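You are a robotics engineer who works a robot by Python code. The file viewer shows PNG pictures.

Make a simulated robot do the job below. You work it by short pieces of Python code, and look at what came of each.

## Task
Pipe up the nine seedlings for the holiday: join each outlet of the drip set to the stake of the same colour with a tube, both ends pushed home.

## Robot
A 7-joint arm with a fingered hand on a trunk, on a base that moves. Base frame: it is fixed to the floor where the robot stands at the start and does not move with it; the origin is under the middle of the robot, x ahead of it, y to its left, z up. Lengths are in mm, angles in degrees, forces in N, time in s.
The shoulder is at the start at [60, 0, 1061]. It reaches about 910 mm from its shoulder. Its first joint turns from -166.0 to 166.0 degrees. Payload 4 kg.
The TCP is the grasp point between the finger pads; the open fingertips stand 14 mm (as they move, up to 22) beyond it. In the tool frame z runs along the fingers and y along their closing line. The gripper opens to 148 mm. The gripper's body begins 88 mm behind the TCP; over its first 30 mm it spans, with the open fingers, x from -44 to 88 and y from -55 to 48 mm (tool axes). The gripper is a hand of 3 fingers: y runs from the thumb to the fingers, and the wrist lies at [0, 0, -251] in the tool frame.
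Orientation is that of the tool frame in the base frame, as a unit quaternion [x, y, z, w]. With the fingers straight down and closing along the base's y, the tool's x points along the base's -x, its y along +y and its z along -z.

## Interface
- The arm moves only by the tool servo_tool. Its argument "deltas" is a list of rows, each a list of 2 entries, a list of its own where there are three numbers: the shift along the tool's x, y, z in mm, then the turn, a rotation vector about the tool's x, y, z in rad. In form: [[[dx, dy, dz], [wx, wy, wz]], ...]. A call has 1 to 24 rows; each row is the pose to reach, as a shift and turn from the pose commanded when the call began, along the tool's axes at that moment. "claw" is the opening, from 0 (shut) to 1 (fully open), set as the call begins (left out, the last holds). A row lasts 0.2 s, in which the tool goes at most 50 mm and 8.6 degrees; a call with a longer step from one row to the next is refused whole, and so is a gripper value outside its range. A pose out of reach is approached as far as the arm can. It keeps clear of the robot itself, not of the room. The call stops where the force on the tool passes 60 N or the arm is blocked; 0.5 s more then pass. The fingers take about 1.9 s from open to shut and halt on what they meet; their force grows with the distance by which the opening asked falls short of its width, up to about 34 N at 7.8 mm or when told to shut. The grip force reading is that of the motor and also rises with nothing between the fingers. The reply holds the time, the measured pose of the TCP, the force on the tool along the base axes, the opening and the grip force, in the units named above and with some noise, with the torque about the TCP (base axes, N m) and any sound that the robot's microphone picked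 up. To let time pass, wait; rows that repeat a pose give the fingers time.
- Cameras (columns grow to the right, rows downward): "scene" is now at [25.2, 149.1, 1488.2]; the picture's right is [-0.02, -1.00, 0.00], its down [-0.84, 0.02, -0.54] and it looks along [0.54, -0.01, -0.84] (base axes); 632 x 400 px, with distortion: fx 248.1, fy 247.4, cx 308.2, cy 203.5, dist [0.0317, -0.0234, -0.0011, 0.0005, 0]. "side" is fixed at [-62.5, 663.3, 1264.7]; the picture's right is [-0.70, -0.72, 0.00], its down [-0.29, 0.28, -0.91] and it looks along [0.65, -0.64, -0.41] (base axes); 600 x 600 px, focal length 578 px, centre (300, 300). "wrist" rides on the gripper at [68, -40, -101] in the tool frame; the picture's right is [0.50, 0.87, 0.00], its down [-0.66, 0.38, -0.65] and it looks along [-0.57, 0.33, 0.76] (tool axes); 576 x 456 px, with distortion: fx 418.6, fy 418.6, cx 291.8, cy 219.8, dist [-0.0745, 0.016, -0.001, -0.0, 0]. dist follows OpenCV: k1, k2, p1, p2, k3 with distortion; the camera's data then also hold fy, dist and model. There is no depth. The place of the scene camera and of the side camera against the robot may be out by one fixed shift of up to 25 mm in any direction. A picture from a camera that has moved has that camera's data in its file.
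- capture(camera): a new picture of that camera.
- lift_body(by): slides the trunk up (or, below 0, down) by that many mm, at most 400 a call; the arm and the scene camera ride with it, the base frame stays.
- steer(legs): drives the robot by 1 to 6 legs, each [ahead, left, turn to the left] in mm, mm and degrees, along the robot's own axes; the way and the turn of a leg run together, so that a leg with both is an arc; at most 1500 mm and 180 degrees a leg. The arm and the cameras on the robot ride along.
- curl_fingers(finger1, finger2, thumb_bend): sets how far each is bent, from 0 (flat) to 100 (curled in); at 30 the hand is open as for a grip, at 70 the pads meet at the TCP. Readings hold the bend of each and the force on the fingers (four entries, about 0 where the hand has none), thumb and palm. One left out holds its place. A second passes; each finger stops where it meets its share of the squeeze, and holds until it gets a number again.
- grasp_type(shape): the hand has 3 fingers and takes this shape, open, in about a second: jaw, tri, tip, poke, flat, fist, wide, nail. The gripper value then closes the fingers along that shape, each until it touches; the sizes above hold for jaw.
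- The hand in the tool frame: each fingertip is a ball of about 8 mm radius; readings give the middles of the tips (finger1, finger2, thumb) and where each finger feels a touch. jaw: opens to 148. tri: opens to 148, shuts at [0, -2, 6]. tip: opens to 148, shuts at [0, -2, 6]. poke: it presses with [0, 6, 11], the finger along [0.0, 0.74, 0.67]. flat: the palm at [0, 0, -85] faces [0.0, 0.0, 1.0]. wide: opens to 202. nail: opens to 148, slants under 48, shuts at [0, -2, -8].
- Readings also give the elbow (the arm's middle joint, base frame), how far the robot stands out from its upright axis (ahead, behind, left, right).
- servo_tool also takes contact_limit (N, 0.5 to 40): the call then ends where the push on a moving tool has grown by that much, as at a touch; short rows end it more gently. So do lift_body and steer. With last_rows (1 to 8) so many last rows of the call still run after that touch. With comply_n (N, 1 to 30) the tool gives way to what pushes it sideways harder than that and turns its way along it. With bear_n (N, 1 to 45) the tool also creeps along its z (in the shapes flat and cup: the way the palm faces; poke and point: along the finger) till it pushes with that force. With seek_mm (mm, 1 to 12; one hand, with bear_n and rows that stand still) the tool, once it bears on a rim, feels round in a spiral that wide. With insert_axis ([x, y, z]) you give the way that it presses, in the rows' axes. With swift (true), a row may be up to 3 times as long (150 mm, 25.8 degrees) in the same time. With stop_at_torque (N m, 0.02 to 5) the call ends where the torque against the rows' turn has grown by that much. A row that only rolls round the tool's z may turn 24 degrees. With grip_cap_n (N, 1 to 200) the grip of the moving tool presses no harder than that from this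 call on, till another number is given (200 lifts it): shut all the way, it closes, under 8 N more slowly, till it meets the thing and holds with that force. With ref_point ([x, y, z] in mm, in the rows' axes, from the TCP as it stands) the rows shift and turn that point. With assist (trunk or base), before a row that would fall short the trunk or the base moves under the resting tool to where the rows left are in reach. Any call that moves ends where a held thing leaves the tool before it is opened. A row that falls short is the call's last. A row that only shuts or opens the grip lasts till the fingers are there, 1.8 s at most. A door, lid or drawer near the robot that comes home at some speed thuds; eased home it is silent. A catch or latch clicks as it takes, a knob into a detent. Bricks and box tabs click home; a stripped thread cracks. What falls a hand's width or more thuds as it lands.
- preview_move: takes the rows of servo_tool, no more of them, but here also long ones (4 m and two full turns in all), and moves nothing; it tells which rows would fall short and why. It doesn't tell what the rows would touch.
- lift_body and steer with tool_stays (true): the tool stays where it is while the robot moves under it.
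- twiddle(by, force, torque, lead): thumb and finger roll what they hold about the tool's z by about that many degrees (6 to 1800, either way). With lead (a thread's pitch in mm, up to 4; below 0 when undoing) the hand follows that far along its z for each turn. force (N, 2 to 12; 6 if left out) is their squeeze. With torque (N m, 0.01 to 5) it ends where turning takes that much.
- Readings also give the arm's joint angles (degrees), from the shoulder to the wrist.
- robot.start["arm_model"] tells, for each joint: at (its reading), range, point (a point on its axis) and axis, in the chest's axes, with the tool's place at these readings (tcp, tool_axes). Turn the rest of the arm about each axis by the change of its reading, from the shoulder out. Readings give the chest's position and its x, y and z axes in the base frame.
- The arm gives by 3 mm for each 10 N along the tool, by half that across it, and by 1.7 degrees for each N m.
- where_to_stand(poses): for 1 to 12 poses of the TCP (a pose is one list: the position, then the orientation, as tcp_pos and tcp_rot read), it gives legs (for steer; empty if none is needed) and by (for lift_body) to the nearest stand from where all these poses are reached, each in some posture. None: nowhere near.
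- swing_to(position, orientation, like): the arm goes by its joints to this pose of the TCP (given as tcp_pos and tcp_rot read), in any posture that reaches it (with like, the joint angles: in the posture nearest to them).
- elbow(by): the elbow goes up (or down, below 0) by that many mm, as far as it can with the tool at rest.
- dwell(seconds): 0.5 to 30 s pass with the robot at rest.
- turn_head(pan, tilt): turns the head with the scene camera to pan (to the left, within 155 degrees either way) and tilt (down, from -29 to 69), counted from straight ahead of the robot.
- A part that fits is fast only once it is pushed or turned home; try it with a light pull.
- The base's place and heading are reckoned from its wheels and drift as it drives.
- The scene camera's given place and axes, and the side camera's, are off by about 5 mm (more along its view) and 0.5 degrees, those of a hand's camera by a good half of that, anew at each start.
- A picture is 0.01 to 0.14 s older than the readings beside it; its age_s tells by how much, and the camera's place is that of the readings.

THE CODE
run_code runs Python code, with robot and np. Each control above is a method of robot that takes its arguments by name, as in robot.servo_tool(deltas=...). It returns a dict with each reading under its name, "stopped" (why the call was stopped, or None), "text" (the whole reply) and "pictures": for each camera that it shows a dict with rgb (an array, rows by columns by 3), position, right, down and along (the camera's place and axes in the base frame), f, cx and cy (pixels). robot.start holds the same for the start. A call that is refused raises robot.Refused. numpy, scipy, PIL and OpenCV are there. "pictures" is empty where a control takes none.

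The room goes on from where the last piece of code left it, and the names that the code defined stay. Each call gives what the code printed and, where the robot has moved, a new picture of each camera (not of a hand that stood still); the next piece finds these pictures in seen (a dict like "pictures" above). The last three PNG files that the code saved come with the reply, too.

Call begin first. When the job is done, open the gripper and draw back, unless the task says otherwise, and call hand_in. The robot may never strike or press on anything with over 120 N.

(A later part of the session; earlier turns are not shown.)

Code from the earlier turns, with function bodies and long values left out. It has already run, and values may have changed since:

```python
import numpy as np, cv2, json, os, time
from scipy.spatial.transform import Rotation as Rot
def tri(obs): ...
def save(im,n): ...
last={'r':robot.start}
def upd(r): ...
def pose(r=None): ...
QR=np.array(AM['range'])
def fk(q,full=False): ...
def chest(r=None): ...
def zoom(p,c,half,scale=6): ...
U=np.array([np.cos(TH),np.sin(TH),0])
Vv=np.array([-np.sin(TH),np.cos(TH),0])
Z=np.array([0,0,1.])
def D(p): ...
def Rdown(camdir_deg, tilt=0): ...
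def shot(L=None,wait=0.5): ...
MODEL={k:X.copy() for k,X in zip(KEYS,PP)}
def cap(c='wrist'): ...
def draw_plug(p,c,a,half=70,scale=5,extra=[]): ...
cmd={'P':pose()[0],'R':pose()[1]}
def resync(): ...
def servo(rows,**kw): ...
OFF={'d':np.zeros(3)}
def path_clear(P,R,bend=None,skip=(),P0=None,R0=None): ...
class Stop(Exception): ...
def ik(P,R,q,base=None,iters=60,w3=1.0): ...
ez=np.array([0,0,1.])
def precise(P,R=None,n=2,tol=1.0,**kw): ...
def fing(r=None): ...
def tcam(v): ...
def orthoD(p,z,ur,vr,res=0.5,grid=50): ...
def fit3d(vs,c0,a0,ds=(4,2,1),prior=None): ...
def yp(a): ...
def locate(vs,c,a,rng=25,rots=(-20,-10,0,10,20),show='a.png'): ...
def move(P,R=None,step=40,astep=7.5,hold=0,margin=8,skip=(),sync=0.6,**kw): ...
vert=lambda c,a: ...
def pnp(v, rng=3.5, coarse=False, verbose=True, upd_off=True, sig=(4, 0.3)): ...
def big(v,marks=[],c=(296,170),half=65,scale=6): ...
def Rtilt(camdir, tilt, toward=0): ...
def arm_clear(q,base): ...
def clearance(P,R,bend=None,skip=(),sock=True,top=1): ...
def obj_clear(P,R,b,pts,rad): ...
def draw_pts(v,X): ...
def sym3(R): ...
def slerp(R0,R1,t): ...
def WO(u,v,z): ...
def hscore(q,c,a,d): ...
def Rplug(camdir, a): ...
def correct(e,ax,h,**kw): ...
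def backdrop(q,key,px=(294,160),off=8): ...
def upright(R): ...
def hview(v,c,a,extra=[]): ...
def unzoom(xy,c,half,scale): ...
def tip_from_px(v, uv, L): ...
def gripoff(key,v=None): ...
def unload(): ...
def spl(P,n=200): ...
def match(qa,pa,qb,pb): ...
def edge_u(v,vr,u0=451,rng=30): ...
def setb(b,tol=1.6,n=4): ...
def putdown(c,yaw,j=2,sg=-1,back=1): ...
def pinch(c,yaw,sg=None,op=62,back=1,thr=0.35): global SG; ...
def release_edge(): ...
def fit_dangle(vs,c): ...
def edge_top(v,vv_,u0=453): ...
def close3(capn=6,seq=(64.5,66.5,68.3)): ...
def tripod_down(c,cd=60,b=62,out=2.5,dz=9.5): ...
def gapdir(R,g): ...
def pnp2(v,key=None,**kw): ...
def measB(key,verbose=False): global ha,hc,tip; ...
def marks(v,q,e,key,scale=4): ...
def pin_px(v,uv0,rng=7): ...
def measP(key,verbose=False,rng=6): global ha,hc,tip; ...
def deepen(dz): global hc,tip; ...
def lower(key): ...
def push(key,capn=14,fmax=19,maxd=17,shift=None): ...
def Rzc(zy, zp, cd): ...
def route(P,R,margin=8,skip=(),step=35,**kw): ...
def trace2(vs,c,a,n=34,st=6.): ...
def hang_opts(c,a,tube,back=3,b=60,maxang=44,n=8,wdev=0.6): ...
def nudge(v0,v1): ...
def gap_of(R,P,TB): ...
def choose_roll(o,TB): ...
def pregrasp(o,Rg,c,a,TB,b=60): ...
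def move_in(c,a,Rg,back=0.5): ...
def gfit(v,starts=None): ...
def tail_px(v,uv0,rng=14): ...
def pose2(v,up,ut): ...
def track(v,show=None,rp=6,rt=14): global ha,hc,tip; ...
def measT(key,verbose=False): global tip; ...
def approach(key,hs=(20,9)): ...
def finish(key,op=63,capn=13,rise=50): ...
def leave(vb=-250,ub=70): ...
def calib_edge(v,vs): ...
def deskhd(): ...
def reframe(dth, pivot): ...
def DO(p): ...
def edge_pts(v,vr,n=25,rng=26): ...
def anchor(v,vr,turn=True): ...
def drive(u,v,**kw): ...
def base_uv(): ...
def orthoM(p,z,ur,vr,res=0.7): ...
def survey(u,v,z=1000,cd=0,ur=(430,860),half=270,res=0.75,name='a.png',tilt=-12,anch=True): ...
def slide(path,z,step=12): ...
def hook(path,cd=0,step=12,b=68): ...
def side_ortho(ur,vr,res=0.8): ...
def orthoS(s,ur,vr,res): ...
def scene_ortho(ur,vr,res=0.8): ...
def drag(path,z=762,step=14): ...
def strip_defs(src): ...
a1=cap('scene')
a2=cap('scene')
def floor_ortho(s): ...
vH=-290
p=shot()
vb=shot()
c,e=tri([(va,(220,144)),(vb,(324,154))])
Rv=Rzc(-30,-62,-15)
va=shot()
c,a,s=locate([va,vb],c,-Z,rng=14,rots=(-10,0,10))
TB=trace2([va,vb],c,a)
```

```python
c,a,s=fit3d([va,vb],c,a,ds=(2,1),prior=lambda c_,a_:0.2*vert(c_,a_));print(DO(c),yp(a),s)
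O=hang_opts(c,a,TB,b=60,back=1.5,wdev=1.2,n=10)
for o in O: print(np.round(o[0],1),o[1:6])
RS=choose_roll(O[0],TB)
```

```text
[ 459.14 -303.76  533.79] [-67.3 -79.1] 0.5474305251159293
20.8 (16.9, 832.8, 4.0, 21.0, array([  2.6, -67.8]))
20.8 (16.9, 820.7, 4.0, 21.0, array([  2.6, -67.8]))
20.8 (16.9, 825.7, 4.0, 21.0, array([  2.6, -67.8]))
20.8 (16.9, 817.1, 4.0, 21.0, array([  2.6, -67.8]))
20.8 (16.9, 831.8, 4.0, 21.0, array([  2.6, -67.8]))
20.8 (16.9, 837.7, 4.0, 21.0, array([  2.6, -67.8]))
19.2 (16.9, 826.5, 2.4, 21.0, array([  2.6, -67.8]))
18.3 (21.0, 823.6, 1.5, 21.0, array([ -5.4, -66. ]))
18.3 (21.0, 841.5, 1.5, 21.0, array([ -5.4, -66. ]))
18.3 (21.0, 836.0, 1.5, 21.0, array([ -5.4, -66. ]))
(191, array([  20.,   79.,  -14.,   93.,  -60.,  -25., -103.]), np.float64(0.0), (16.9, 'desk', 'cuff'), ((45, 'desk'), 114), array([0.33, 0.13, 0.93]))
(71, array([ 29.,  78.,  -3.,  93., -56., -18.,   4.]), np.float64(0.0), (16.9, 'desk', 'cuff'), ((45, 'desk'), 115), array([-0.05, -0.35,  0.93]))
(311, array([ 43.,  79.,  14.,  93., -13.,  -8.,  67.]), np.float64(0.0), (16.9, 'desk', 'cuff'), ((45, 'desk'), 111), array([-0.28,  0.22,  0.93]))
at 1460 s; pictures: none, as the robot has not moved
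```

```python
def pick_hang(O,TB,want=205):
    best=None
    for o in O:
        for R in sym3(o[7]):
            g=gap_of(R,o[6],TB);sc=o[0]-0.1*abs(g-want)
            if best is None or sc>best[0]: best=(sc,o,R,g)
    sc,o,R,g=best;q,e=ik(o[6],R,last['r']['joint angles'],iters=60)
    print('pick',round(sc,1),o[1:6],'gap',g,np.round(q),round(e,1),clearance(o[6],R,[60]*3),arm_clear(q,chest()),np.round(R.inv().apply(a),2));return o,R
o,Rg=pick_hang(O,TB)
Pp=pregrasp(o,Rg,c,a,TB)
def tube_pts(c,a,TB): return np.vstack([TB,c+a*np.array([-10,0,10,20])[:,None]]),np.r_[np.full(len(TB),2.),6,6,6,3]
def path_obj(P,R,b,c,a,TB):
    pts,rad=tube_pts(c,a,TB);return round(min(obj_clear(cmd['P']+(P-cmd['P'])*t,slerp(cmd['R'],R,t),b,pts,rad) for t in np.linspace(0,1,15)),1)
Pw=Pp-U*35-Vv*10
print(path_obj(Pw,Rg,58,c,a,TB),path_clear(Pw,Rg),last['r']['joint angles'])
```

```text
pick 20.4 (16.9, 837.7, 4.0, 21.0, array([  2.6, -67.8])) gap 201 [  18.   80.  -16.   93.  -60.  -27. -110.] 0.0 (16.9, 'desk', 'cuff') ((45, 'desk'), 114) [0.3  0.19 0.93]
pregrasp [ -0.  -0. -42.] 9.1 9.2
3.2 (9.8, 'desk', 'f1_0') [-13.3, 72.9, -37.4, 121.6, -29.8, -39.5, -8.4]
at 1460 s; pictures: none, as the robot has not moved
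```

```python
move(cmd['P']-U*50,step=20)
Pw=Pp-U*60
print(path_obj(Pw,Rg,56,c,a,TB));route(Pw,Rg);setb([59]*3)
print(path_obj(Pp,Rg,59,c,a,TB))
precise(Pp,Rg,step=10,margin=4);vc=shot(wait=1.0)
c2,a2,s=fit3d([va,vb,vc],c,a,ds=(2,1),prior=lambda c_,a_:0.1*vert(c_,a_));c3,a3,s3=fit3d([vc],c2,a2,ds=(2,1),prior=lambda cc,aa:0.004*(np.degrees(np.arccos(min(1,aa@a2)))/3)**2+0.004*(np.linalg.norm(cc-c2)/2)**2)
print(D(c2-c),D(c3-c),yp(a3),s,s3);save(draw_plug(vc,c3,a3,90,3),'a.png');print(last['r']['joint angles'])
```

```text
39.2
12.1
[-0.57  0.28  0.14] [-0.34  0.72 -1.12] [-59.1 -81.8] 0.5643203160113286 0.6979434693191415
[-15.9, 100.5, -58.8, 100.9, -47.5, -66.2, -77.4]
at 1468 s; pictures: scene, wrist, side, a.png
```

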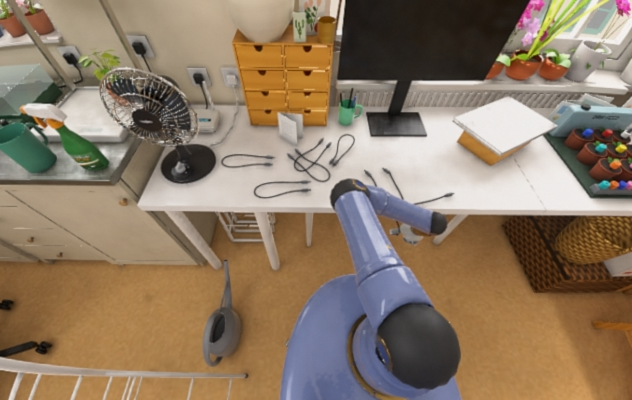

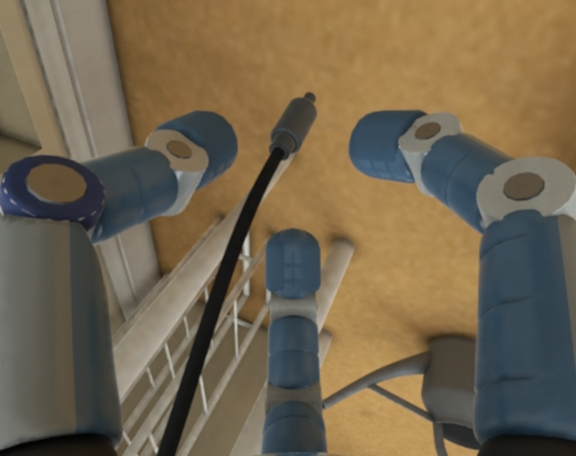

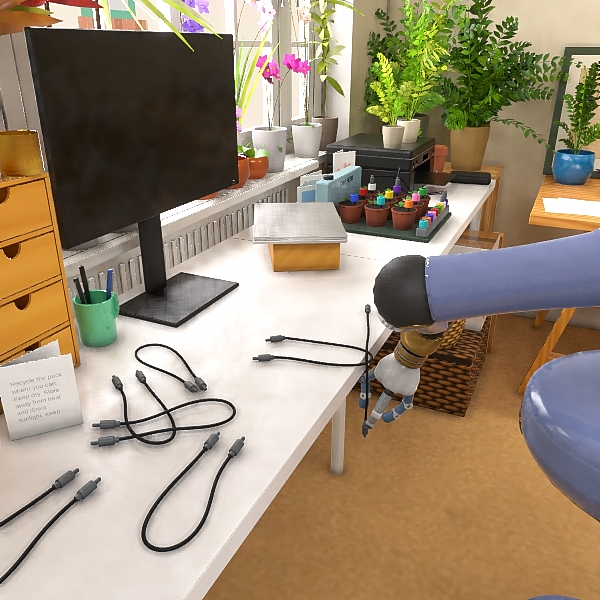

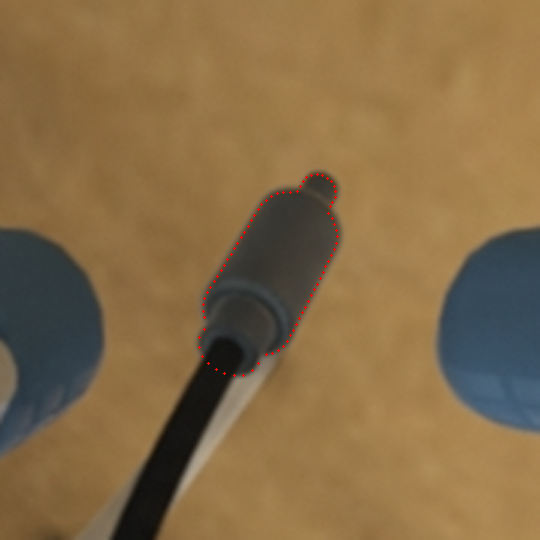

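```python
print(DO(np.array(last['r']['elbow'])),arm_clear(np.array(last['r']['joint angles']),chest()))
v,c4,a4=move_in(c3,a3,Rg,back=2.5);ims=[draw_plug(v,c4,a4,60,4)]
print(arm_clear(np.array(last['r']['joint angles']),chest()))
close3();ims.append(big(cap(),half=60,scale=4))
v=shot();hc,ha,s=gfit(v);ims.append(draw_plug(tcam(v),hc,ha,60,4))
save(np.hstack(ims),'a.png')
```

```text
[323.53 -27.18 969.4 ] ((77, 'desk'), 77)
off [-0.21 -0.96 -0.07] axis [0.24 0.24 0.94] 0.7 None
((45, 'desk'), 70)
  bend [67.0, 67.0, 67.0] tips [[10.5, 6.4, 7.6], [-12.3, 5.8, 6.7], [-0.3, -12.5, 5.2]] touch [[6.7, 3.2, 7.8], [-6.9, 2.4, 6.5], [-1.3, -6.9, 5.7]] ff [3.9, 4.5, 0.1, 0.1, 4.0, 0.1] F [0.3, -1.1, -0.3] gf 4.2
hc [ 0.47 -0.63  7.43] ha [0.16 0.14 0.98] tilt 12 s 0.4 stations [ 0.3 -2.3 -4. ] d [12.5 13.1 11.4]
at 1477 s; pictures: scene, wrist, side, a.png
```

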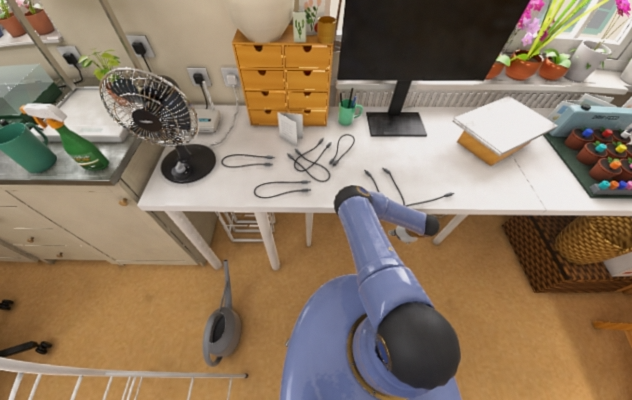

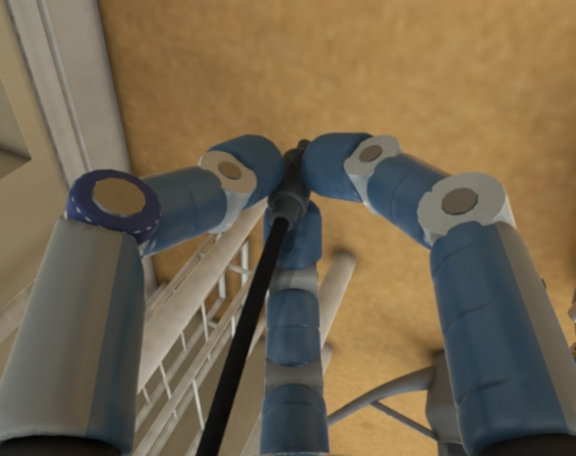

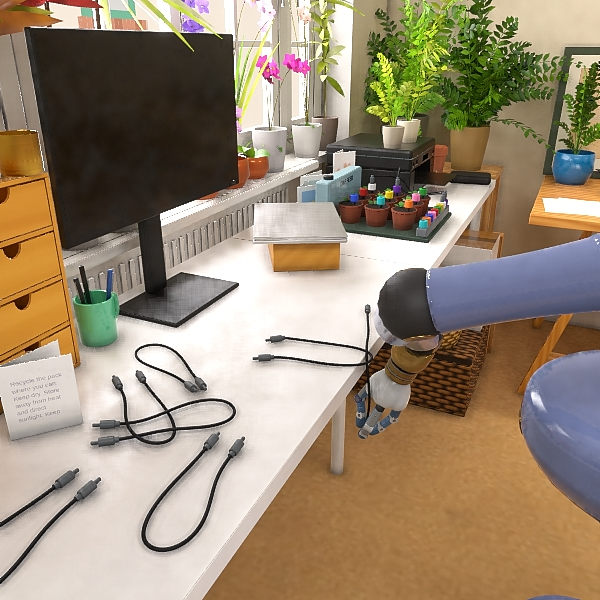

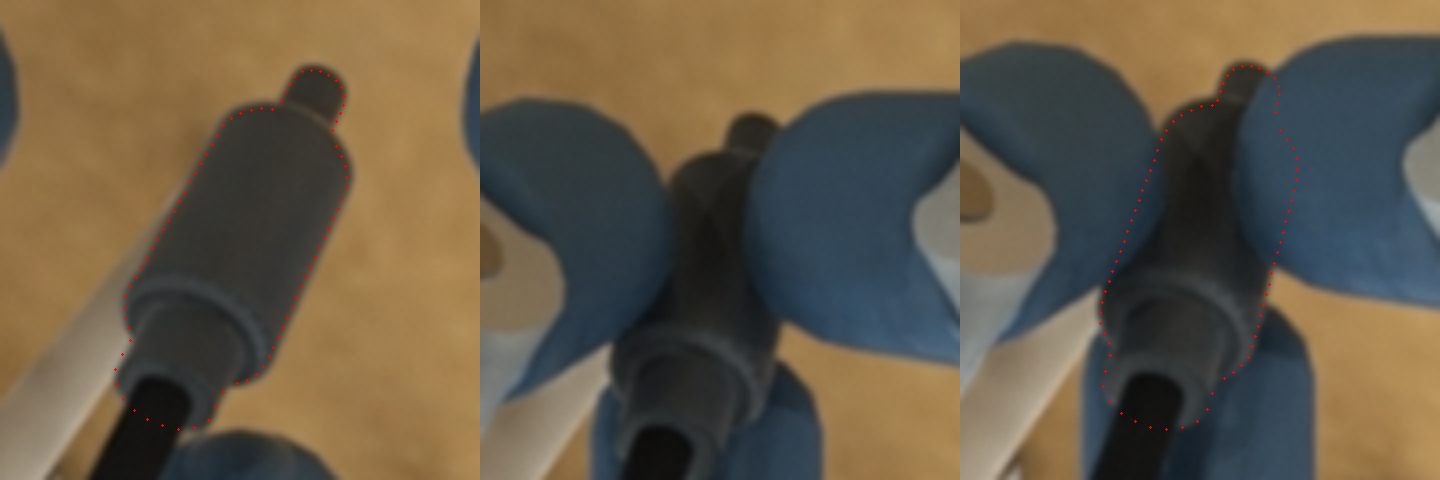

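```python
Ra=cmd['R'];Ru=Rdown(20)
route(WO(432,-298,575),Ra,step=15)
route(WO(395,-275,680),slerp(Ra,Ru,0.6),step=20);ims=[zoom(cap('side'),(340,360),110,2)]
route(WO(405,-240,790),Rdown(10),step=20);ims.append(zoom(cap('side'),(340,360),110,2))
route(WO(490,-200,850),Rdown(-25),step=20);ims.append(zoom(cap('side'),(320,340),110,2));fing()
save(np.hstack(ims),'a.png');print(last['r']['joint angles'])
```

```text
bend [68.0, 67.0, 68.0] tips [[10.1, 5.1, 5.6], [-11.2, 7.8, 6.3], [-0.1, -13.1, 6.0]] touch [[4.5, 2.0, 7.8], [-6.4, 2.7, 5.9], [-0.9, -7.7, 5.5]] ff [6.2, 6.1, 0.0, 0.0, 5.6, 0.0] F [-0.5, 0.0, 0.4] gf 3.6
[-31.8, 71.6, -80.0, 93.1, -108.3, -79.7, 87.2]
at 1486 s; pictures: scene, wrist, side, a.png
```

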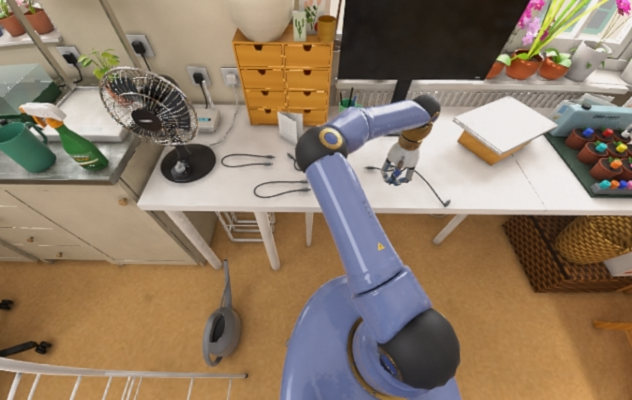

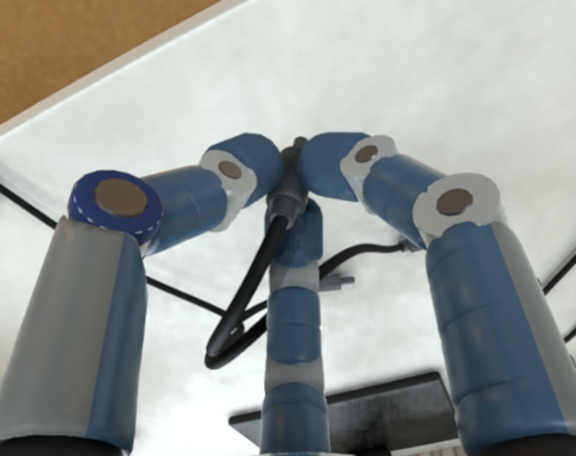

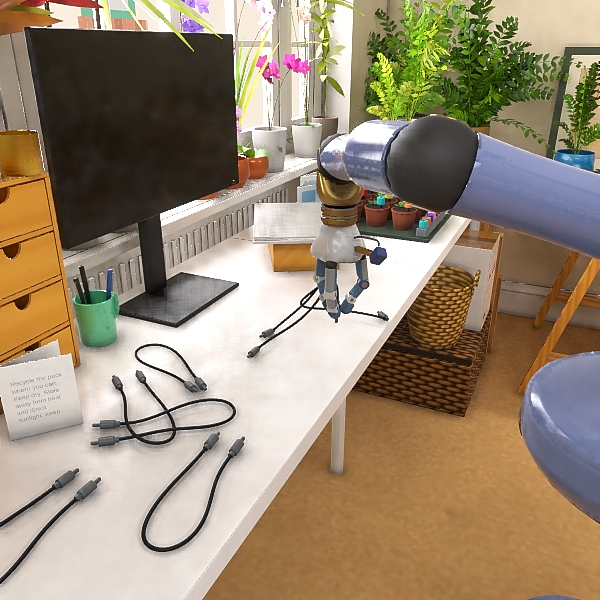

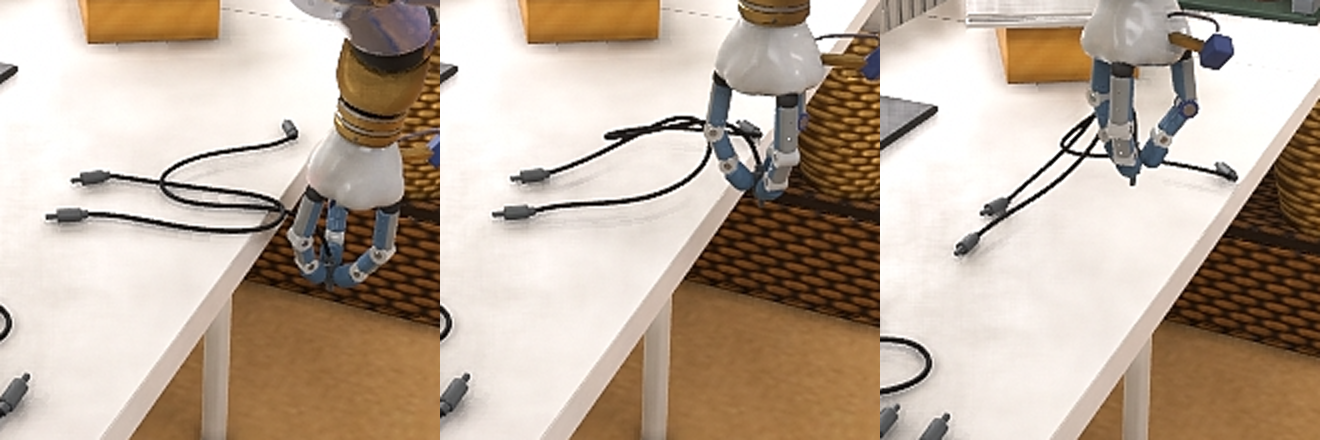

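```python
upd(robot.elbow(by=250));resync();print(last['r']['joint angles'])
ims=[]
for P in [(560,-220,930),(610,-250,1010),(620,-270,1080)]:
    route(WO(*P),Rdown(-30),step=15);ims.append(zoom(cap('side'),(310,270),110,2))
fing();save(np.hstack(ims),'a.png');print(last['r']['joint angles'])
```

```text
[-2.6, 40.7, -22.1, 93.2, -161.2, -49.9, 118.1]
  >> ['out of reach, approached as far as the arm can: row 1 (row 1: the arm is stretched; short by 16.0 mm and 0.0 degrees)']
  move: stopped None err 74.8 0.4
[11.8, 67.8, -38.4, 10.1, -143.5, -104.3, 132.1]
Traceback (most recent call last):
  File "code210", line 4, in <module>
    route(WO(*P),Rdown(-30),step=15);ims.append(zoom(cap('side'),(310,270),110,2))
    ~~~~~^^^^^^^^^^^^^^^^^^^^^^^^^^^
  File "code163", line 5, in route
    if c[0]>=lim: return move(P,R,step=step,margin=None,**kw)
                         ~~~~^^^^^^^^^^^^^^^^^^^^^^^^^^^^^^^^
  File "code51", line 42, in move
    if r['stopped'] or e>15 or ea>5: print(r['joint angles']);raise Stop('move failed')
                                                              ^^^^^^^^^^^^^^^^^^^^^^^^^
Stop: move failed
at 1499 s; pictures: scene, wrist, side
```

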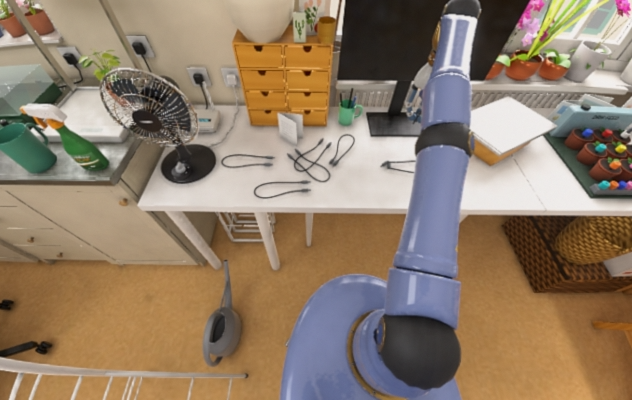

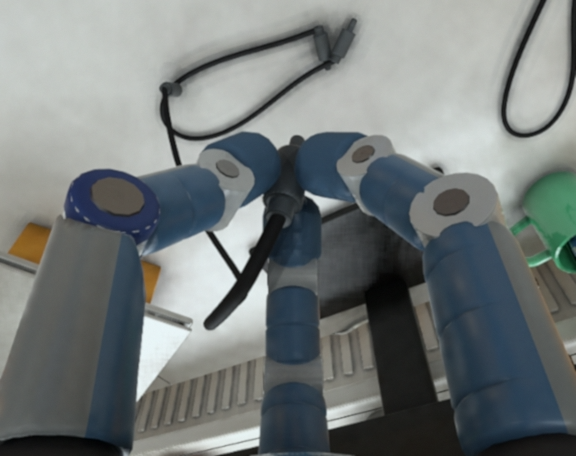

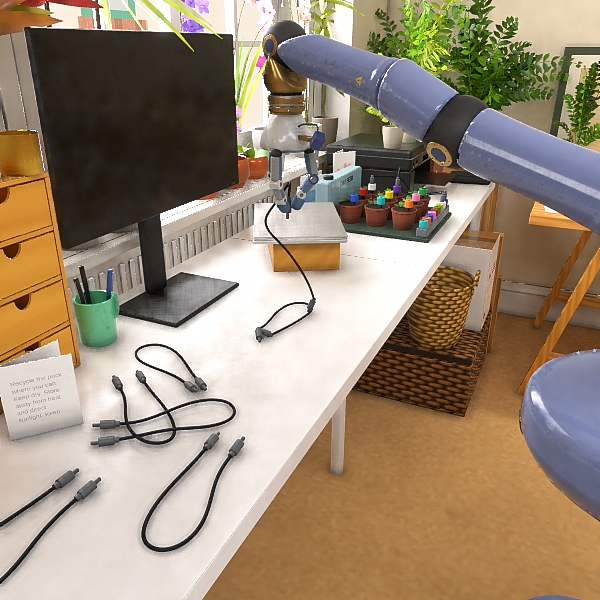

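```python
resync();print(DO(pose()[0]),QR.T)
drive(40,-230,tool_stays=True);print(last['r']['joint angles'])
route(WO(570,-290,1130),Rdown(-30),step=15);fing();print(last['r']['joint angles'])
upd(robot.dwell(seconds=1));save(zoom(cap('side'),(310,260),110,4),'a.png')
```

```text
[ 608.47 -250.58 1008.7 ] [[-164.  -84. -147.    2. -164. -115. -172.]
 [ 164.  118.  147.  147.  164.  115.  172.]]
base [-39.71 -78.22] 18.5 None
[14.4, 71.2, -37.6, 1.1, -142.6, -107.9, 134.7]
  >> ['out of reach, approached as far as the arm can: row 4 (row 4: the arm is stretched; short by 15.0 mm and 0.0 degrees)']
  move: stopped None err 88.6 0.2
[11.6, 62.9, -41.2, 13.9, -142.3, -106.5, 128.8]
Traceback (most recent call last):
  File "code211", line 3, in <module>
    route(WO(570,-290,1130),Rdown(-30),step=15);fing();print(last['r']['joint angles'])
    ~~~~~^^^^^^^^^^^^^^^^^^^^^^^^^^^^^^^^^^^^^^
  File "code163", line 5, in route
    if c[0]>=lim: return move(P,R,step=step,margin=None,**kw)
                         ~~~~^^^^^^^^^^^^^^^^^^^^^^^^^^^^^^^^
  File "code51", line 42, in move
    if r['stopped'] or e>15 or ea>5: print(r['joint angles']);raise Stop('move failed')
                                                              ^^^^^^^^^^^^^^^^^^^^^^^^^
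Stop: move failed
at 1503 s; pictures: scene, wrist, side
```

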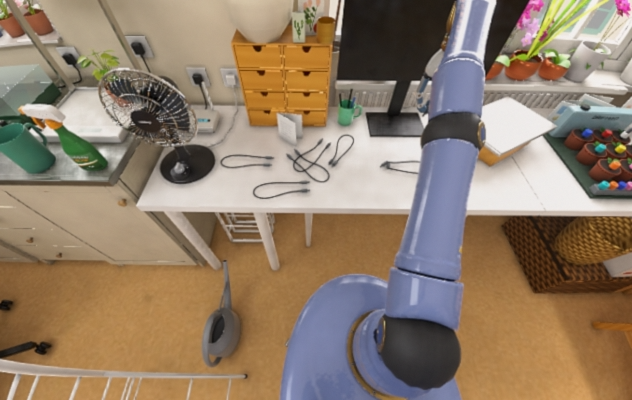

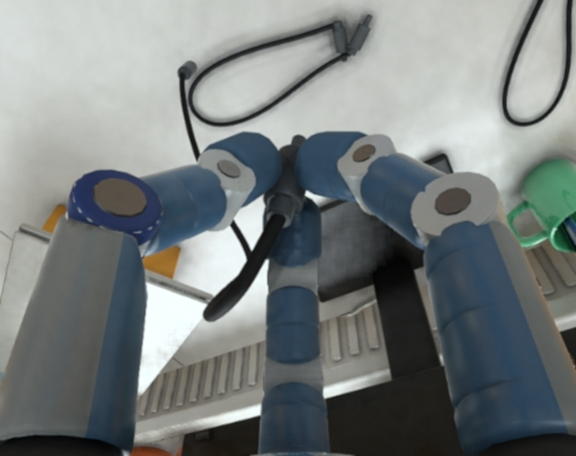

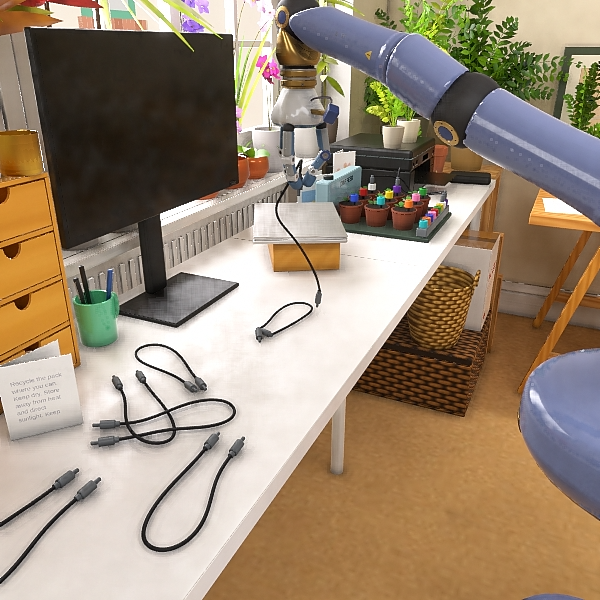

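```python
resync();print(DO(pose()[0]))
route(WO(500,-270,1075),Rdown(-30),step=12);route(WO(400,-250,1110),Rdown(-30),step=20);print(last['r']['joint angles'],last['r']['trunk travel left (down, up)'])
P,R=pose();q,e=ik(P,R,[20,20,0,90,0,70,-20],iters=80);print(q,e)
try:
    r=upd(robot.swing_to(position=P.tolist(),orientation=R.as_quat().tolist(),like=q.tolist()));resync();print(r['text'][:300])
except robot.Refused as ex: print('refused',ex)
fing();print(last['r']['joint angles'])
```

```text
[ 593.96 -263.63 1048.9 ]
[-34.4, 31.2, -83.3, 87.4, -149.0, -88.8, 101.9] [-487.0, 103.0]
[ 21.88  11.15   0.11  87.55  -0.06  81.19 -51.58] 1.9196729887397466e-13
refused it found no way there; nothing moved
  bend [68.0, 67.0, 68.0] tips [[10.3, 5.5, 6.4], [-12.0, 6.4, 6.9], [0.3, -12.4, 5.9]] touch [[4.6, 1.6, 7.8], [-7.2, 2.8, 5.2], [-1.4, -7.0, 5.4]] ff [4.6, 5.9, 0.0, 0.0, 6.0, 0.0] F [0.0, 0.6, -0.2] gf 4.1
[-34.4, 31.2, -83.3, 87.4, -149.0, -88.8, 101.9]
at 1512 s; pictures: scene, wrist, side
```

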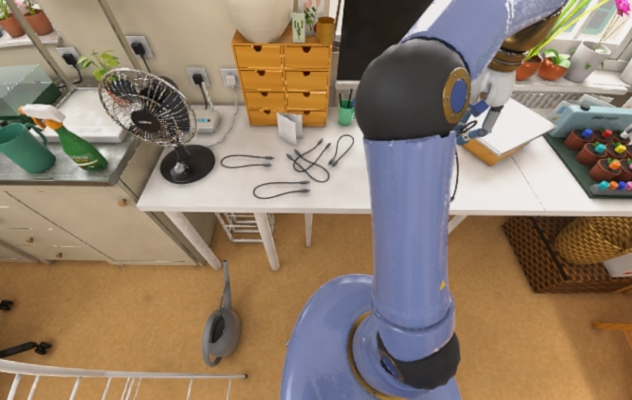

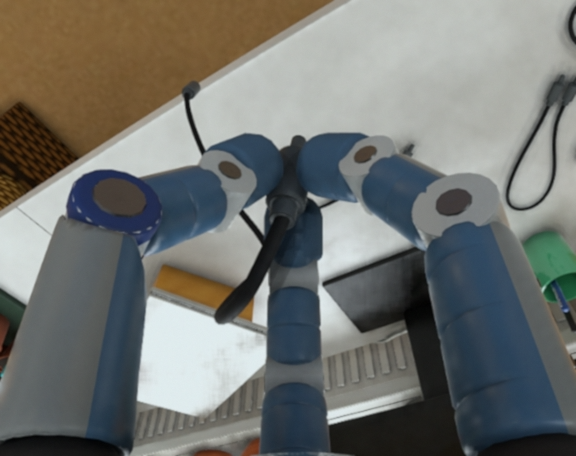

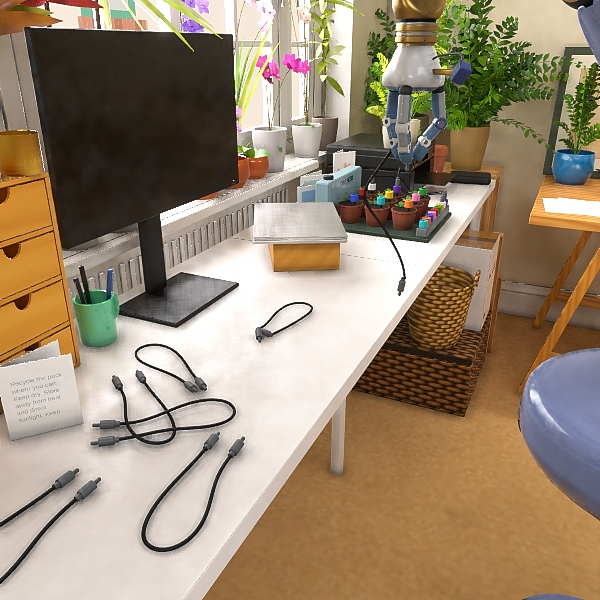

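```python
Pf=WO(540,-310,1130);Rf=Rtilt(-30,55,-22)
print(path_clear(Pf,Rf));move(Pf,Rf,step=20,astep=5);qn=np.array(last['r']['joint angles']);print(qn,DO(np.array(last['r']['elbow'])))
P,R=pose();q,e=ik(P,R,[20,0,0,110,0,20,-40],iters=80);print(q,e)
```

```text
(360.8, 'monitor', 'f1_2')
[ -40.9   15.4  -73.1  110.2 -115.5  -18.1   71.6] [ 102.16  -52.   1375.6 ]
[ 23.02   5.66   0.46 110.58   5.01   8.82 -57.43] 4.163409239758911e-13
at 1519 s; pictures: scene, wrist, side
```

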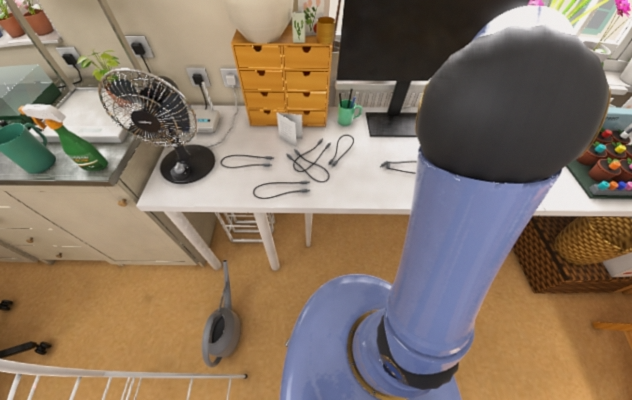

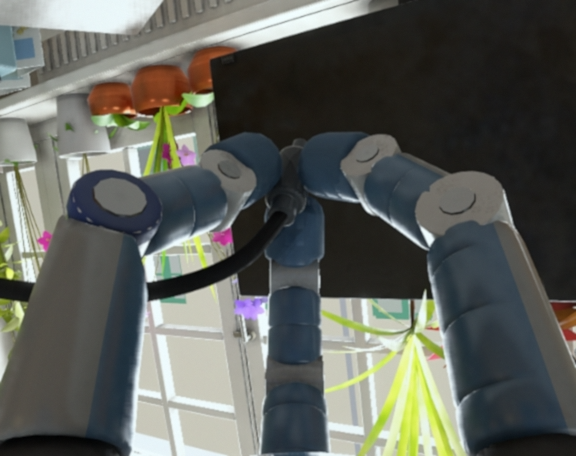

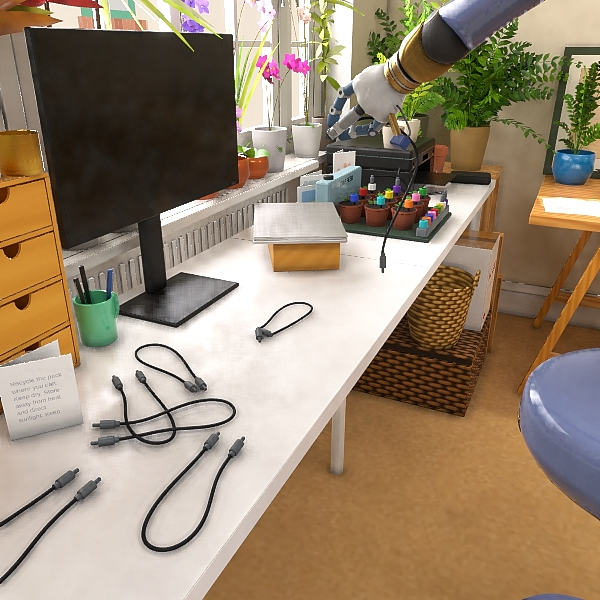

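```python
Pf=WO(520,-310,1130);Rf=Rtilt(-30,45,-22)
q,e=ik(Pf,Rf,[20,0,0,110,0,20,-40],iters=80);print(q,e)
try:
    r=upd(robot.swing_to(position=Pf.tolist(),orientation=Rf.as_quat().tolist(),like=q.tolist()));resync();print(r['stopped'])
    print(last['r']['joint angles']);fing()
    move(WO(440,-280,1120),Rdown(-30),step=20,astep=5)
except robot.Refused as ex: print('refused',ex)
fing();print(last['r']['joint angles'])
```

```text
[ 23.49   5.49   0.04 104.61   2.56  24.93 -55.41] 2.0376385537909305e-13
refused it found no way there; nothing moved
  bend [68.0, 67.0, 68.0] tips [[10.3, 5.5, 6.4], [-10.4, 6.3, 6.1], [0.3, -12.4, 5.9]] touch [[5.4, 1.6, 6.8], [-5.6, 3.1, 6.1], [-1.3, -7.9, 5.8]] ff [3.5, 6.2, 0.1, 0.1, 5.5, 0.0] F [-0.3, 0.1, -0.3] gf 4.1
[-40.9, 15.4, -73.1, 110.2, -115.5, -18.1, 71.6]
at 1519 s; pictures: scene, wrist, side
```

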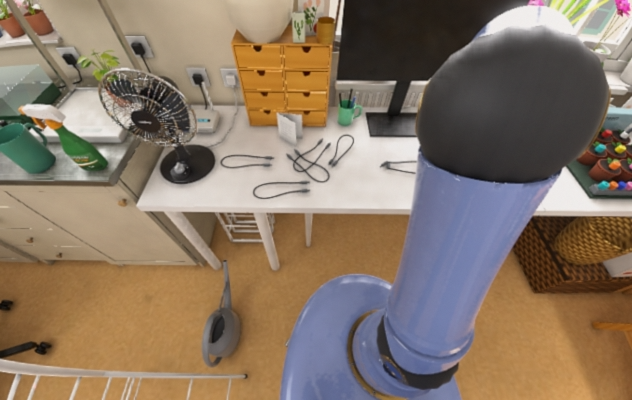

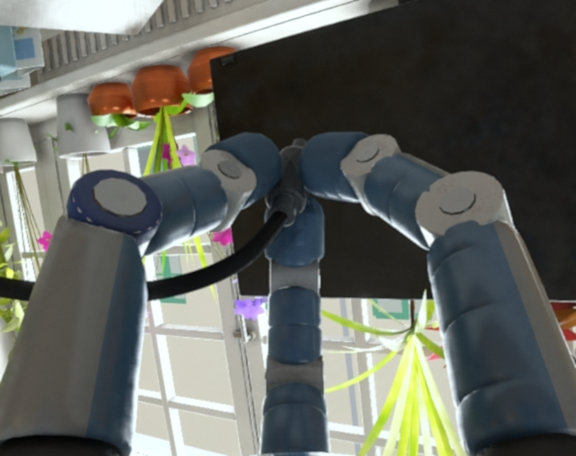

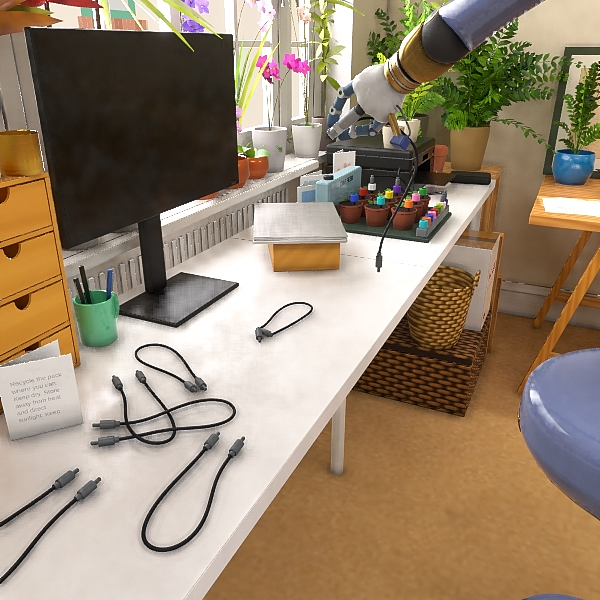

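```python
def fkw(q):
    c_,Rc=chest();p,Rm=fk(np.array(q,float));return c_+Rc@p,Rot.from_matrix(Rc@Rm)
def jstep(dq,n=None):
    q=np.array(last['r']['joint angles']);dq=np.array(dq,float);n=n or int(max(2,np.ceil(np.abs(dq).max()/6)))
    resync();P0,R0_=fkw(q);rows=[]
    for k in range(1,n+1):
        P,R=fkw(q+dq*k/n);rows.append([R0_.inv().apply(P-P0).tolist(),(R0_.inv()*R).as_rotvec().tolist()])
    P,R=fkw(q+dq);c=clearance(P,R)
    if c[0]<60: raise Stop(str(c))
    servo(rows);resync();print(last['r']['joint angles'],DO(pose()[0]).round(),last['r']['stopped'])
q=np.array(last['r']['joint angles'])
jstep([0,0,0,0,0,22-q[5],0])
```

```text
[-41.0, 15.9, -73.6, 110.3, -116.0, 21.6, 72.5] [ 493. -438. 1235.] None
at 1522 s; pictures: scene, wrist, side
```

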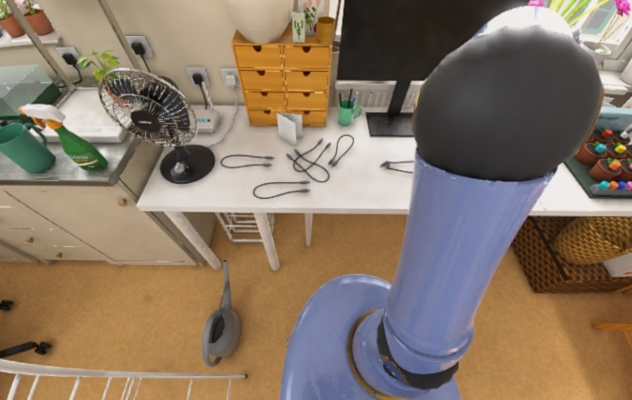

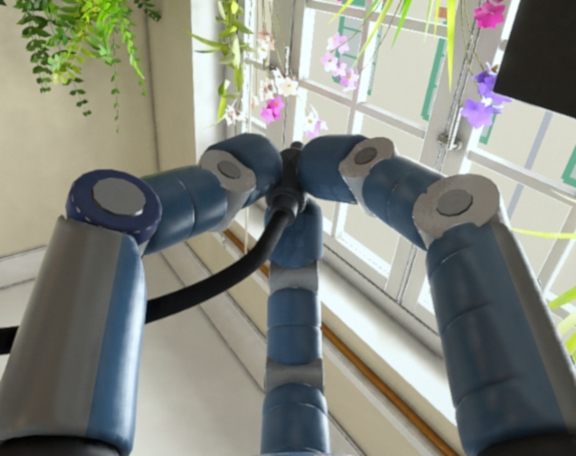

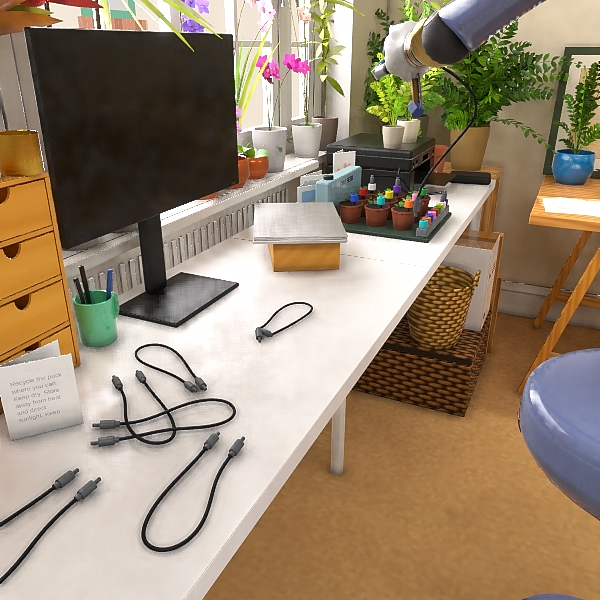

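```python
jstep([0,0,0,0,55,6,-55]);jstep([0,0,0,0,55,6,-55])
move(WO(440,-280,1130),Rdown(-30),step=20,astep=5);print(last['r']['joint angles'])
upd(robot.elbow(by=100));resync();print(last['r']['joint angles'])
fing();v=shot();hc,ha,s=gfit(v,[(hc,ha)]);save(draw_plug(tcam(v),hc,ha,60,4),'a.png')
```

```text
[-38.2, 13.2, -68.7, 110.2, -64.9, 30.3, 19.7] [ 429. -443. 1162.] None
[-21.7, 8.7, -48.1, 110.0, -21.7, 38.0, -25.2] [ 421. -355. 1065.] None
[-0.7, 23.6, -36.7, 71.2, 14.0, 89.7, -63.7]
[14.1, 20.8, -14.2, 71.6, 5.2, 88.2, -57.3]
  bend [69.0, 67.0, 68.0] tips [[8.8, 4.5, 5.8], [-11.9, 5.9, 6.4], [-0.3, -13.3, 7.1]] touch [[4.1, 1.8, 6.8], [-6.5, 2.6, 7.2], [-0.9, -7.4, 5.7]] ff [4.4, 5.2, 0.1, 0.0, 5.2, 0.0] F [-0.4, -0.1, 0.2] gf 4.0
hc [-0.78 -1.62 10.83] ha [0.15 0.1  0.98] tilt 10 s 0.44 stations [-2.9 -5.3 -4.8] d [12.1 13.1 11.3]
at 1533 s; pictures: scene, wrist, side, a.png
```

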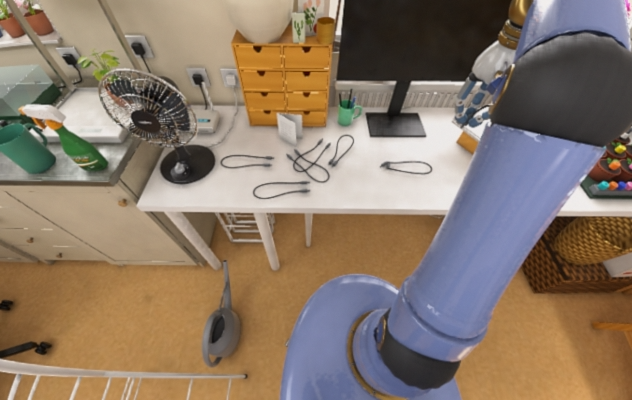

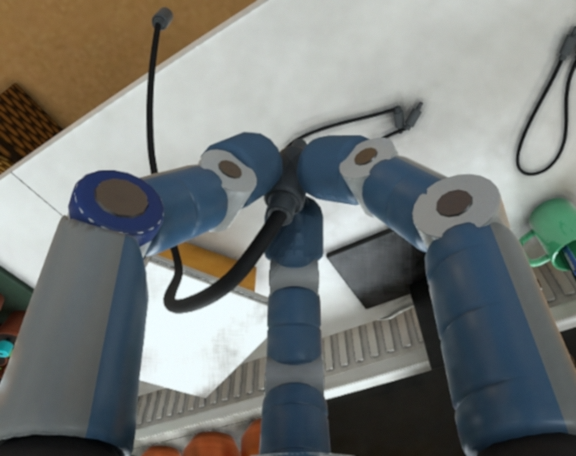

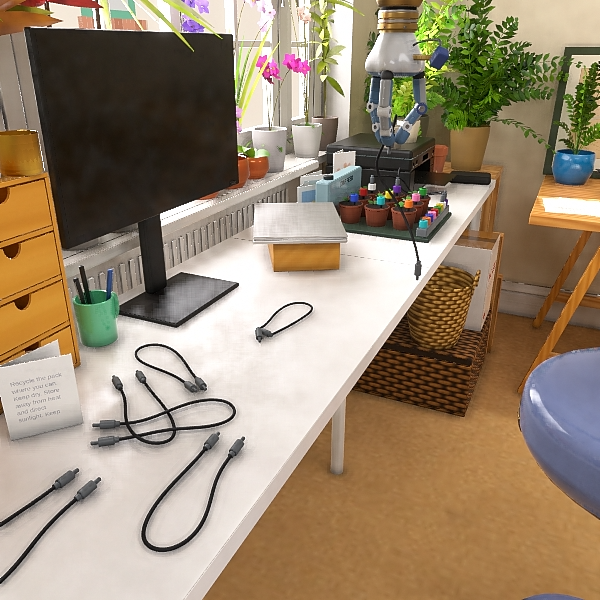

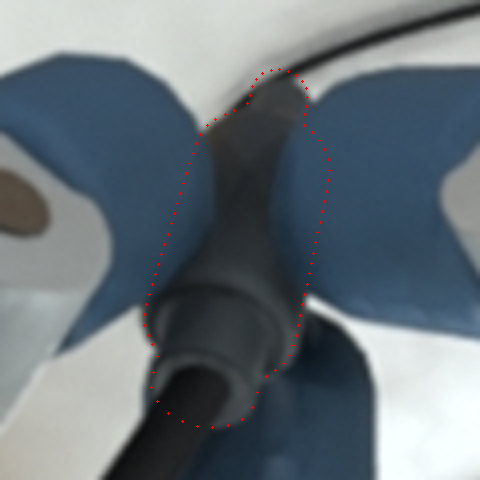

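```python
move(WO(345,-280,1135),Rdown(-50),step=30)
drive(0,-949);fing()
key='o_yellow'
move(WO(410,-1110,1000),Rdown(-90),step=30)
```

```text
base [  26.14 -909.39] 18.8 None
  bend [69.0, 67.0, 67.0] tips [[8.8, 4.5, 5.8], [-11.1, 7.2, 7.3], [-0.2, -13.0, 5.8]] touch [[4.3, 2.2, 7.2], [-6.1, 3.9, 6.9], [-0.9, -7.6, 6.0]] ff [4.3, 6.0, 0.1, 0.0, 5.9, 0.0] F [-0.3, 0.4, -0.1] gf 4.1
at 1542 s; pictures: scene, wrist, side
```

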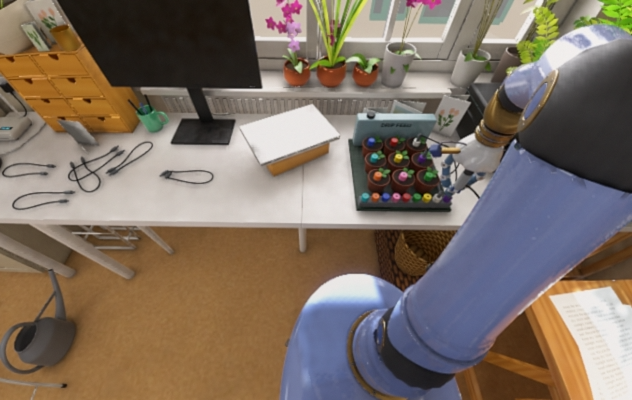

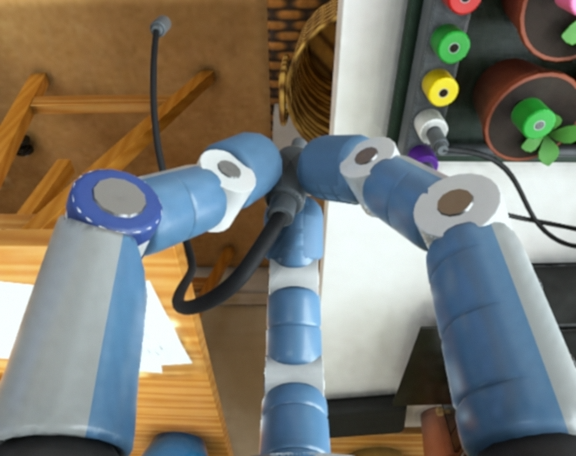

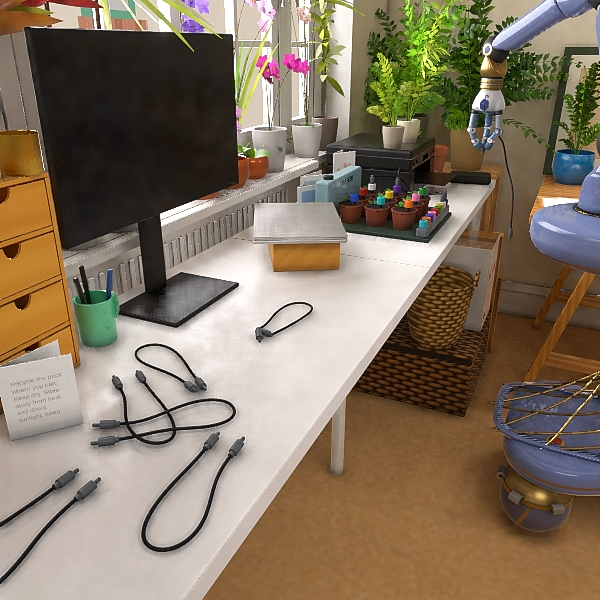

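```python
v=shot();q,n=pnp(v,coarse=True);print(n,D(OFF['d']),base_uv())
if n<2: raise Stop('few')
route(WO(430,-1140,905),Rdown(-120),step=30)
route(WO(505,-1140,875),Rdown(-120),step=25)
v=shot();q,n=pnp(v);print(n,D(OFF['d']))
hc,ha,s=gfit(v,[(hc,ha)]);tip=hc+21.5*ha;track(v,show='a.png')
for cd in (-105,-120,-135,-150):
    Rr=Rplug(cd,ha);print(cd,clearance(MODEL[key]+OFF['d']-Z*11-Rr.apply(tip),Rr,skip=[key],top=2))
```

```text
coarse [15.48 11.09  0.  ] 3.3
pnp n 3 inl 3 med 0.03 dx [-0.92  0.38  0.07] [-0.05  0.03  0.49]
3 [15.56 11.05  0.  ] [  10.55 -920.21]
pnp n 3 inl 3 med 0.03 dx [-0.25  1.21 -0.03] [-0.03  0.07  0.58]
3 [15.19 11.69  0.  ]
hc [-0.69 -1.79 10.6 ] ha [0.13 0.1  0.99] tilt 9 s 0.44 stations [-2.9 -3.9 -5.8] d [12.  11.6 10.7]
track 0.69 0.58 hc [-0.87 -1.88 10.53] ha [0.13 0.1  0.99] d [12.2 11.5 10.7] st [-2.8 -3.9 -5.7]
-105 [(-3.2, 's_green', 'f0_1'), (-1.1, 'o_white', 'f1_2')]
-120 [(-7.7, 's_green', 'f0_1'), (-1.2, 'pots', 'f0_2')]
-135 [(-4.3, 's_green', 'f0_1'), (-0.3, 'pots', 'f0_2')]
-150 [(1.5, 'pots', 'f0_2'), (6.1, 's_green', 'f0_1')]
at 1550 s; pictures: scene, wrist, side, a.png
```

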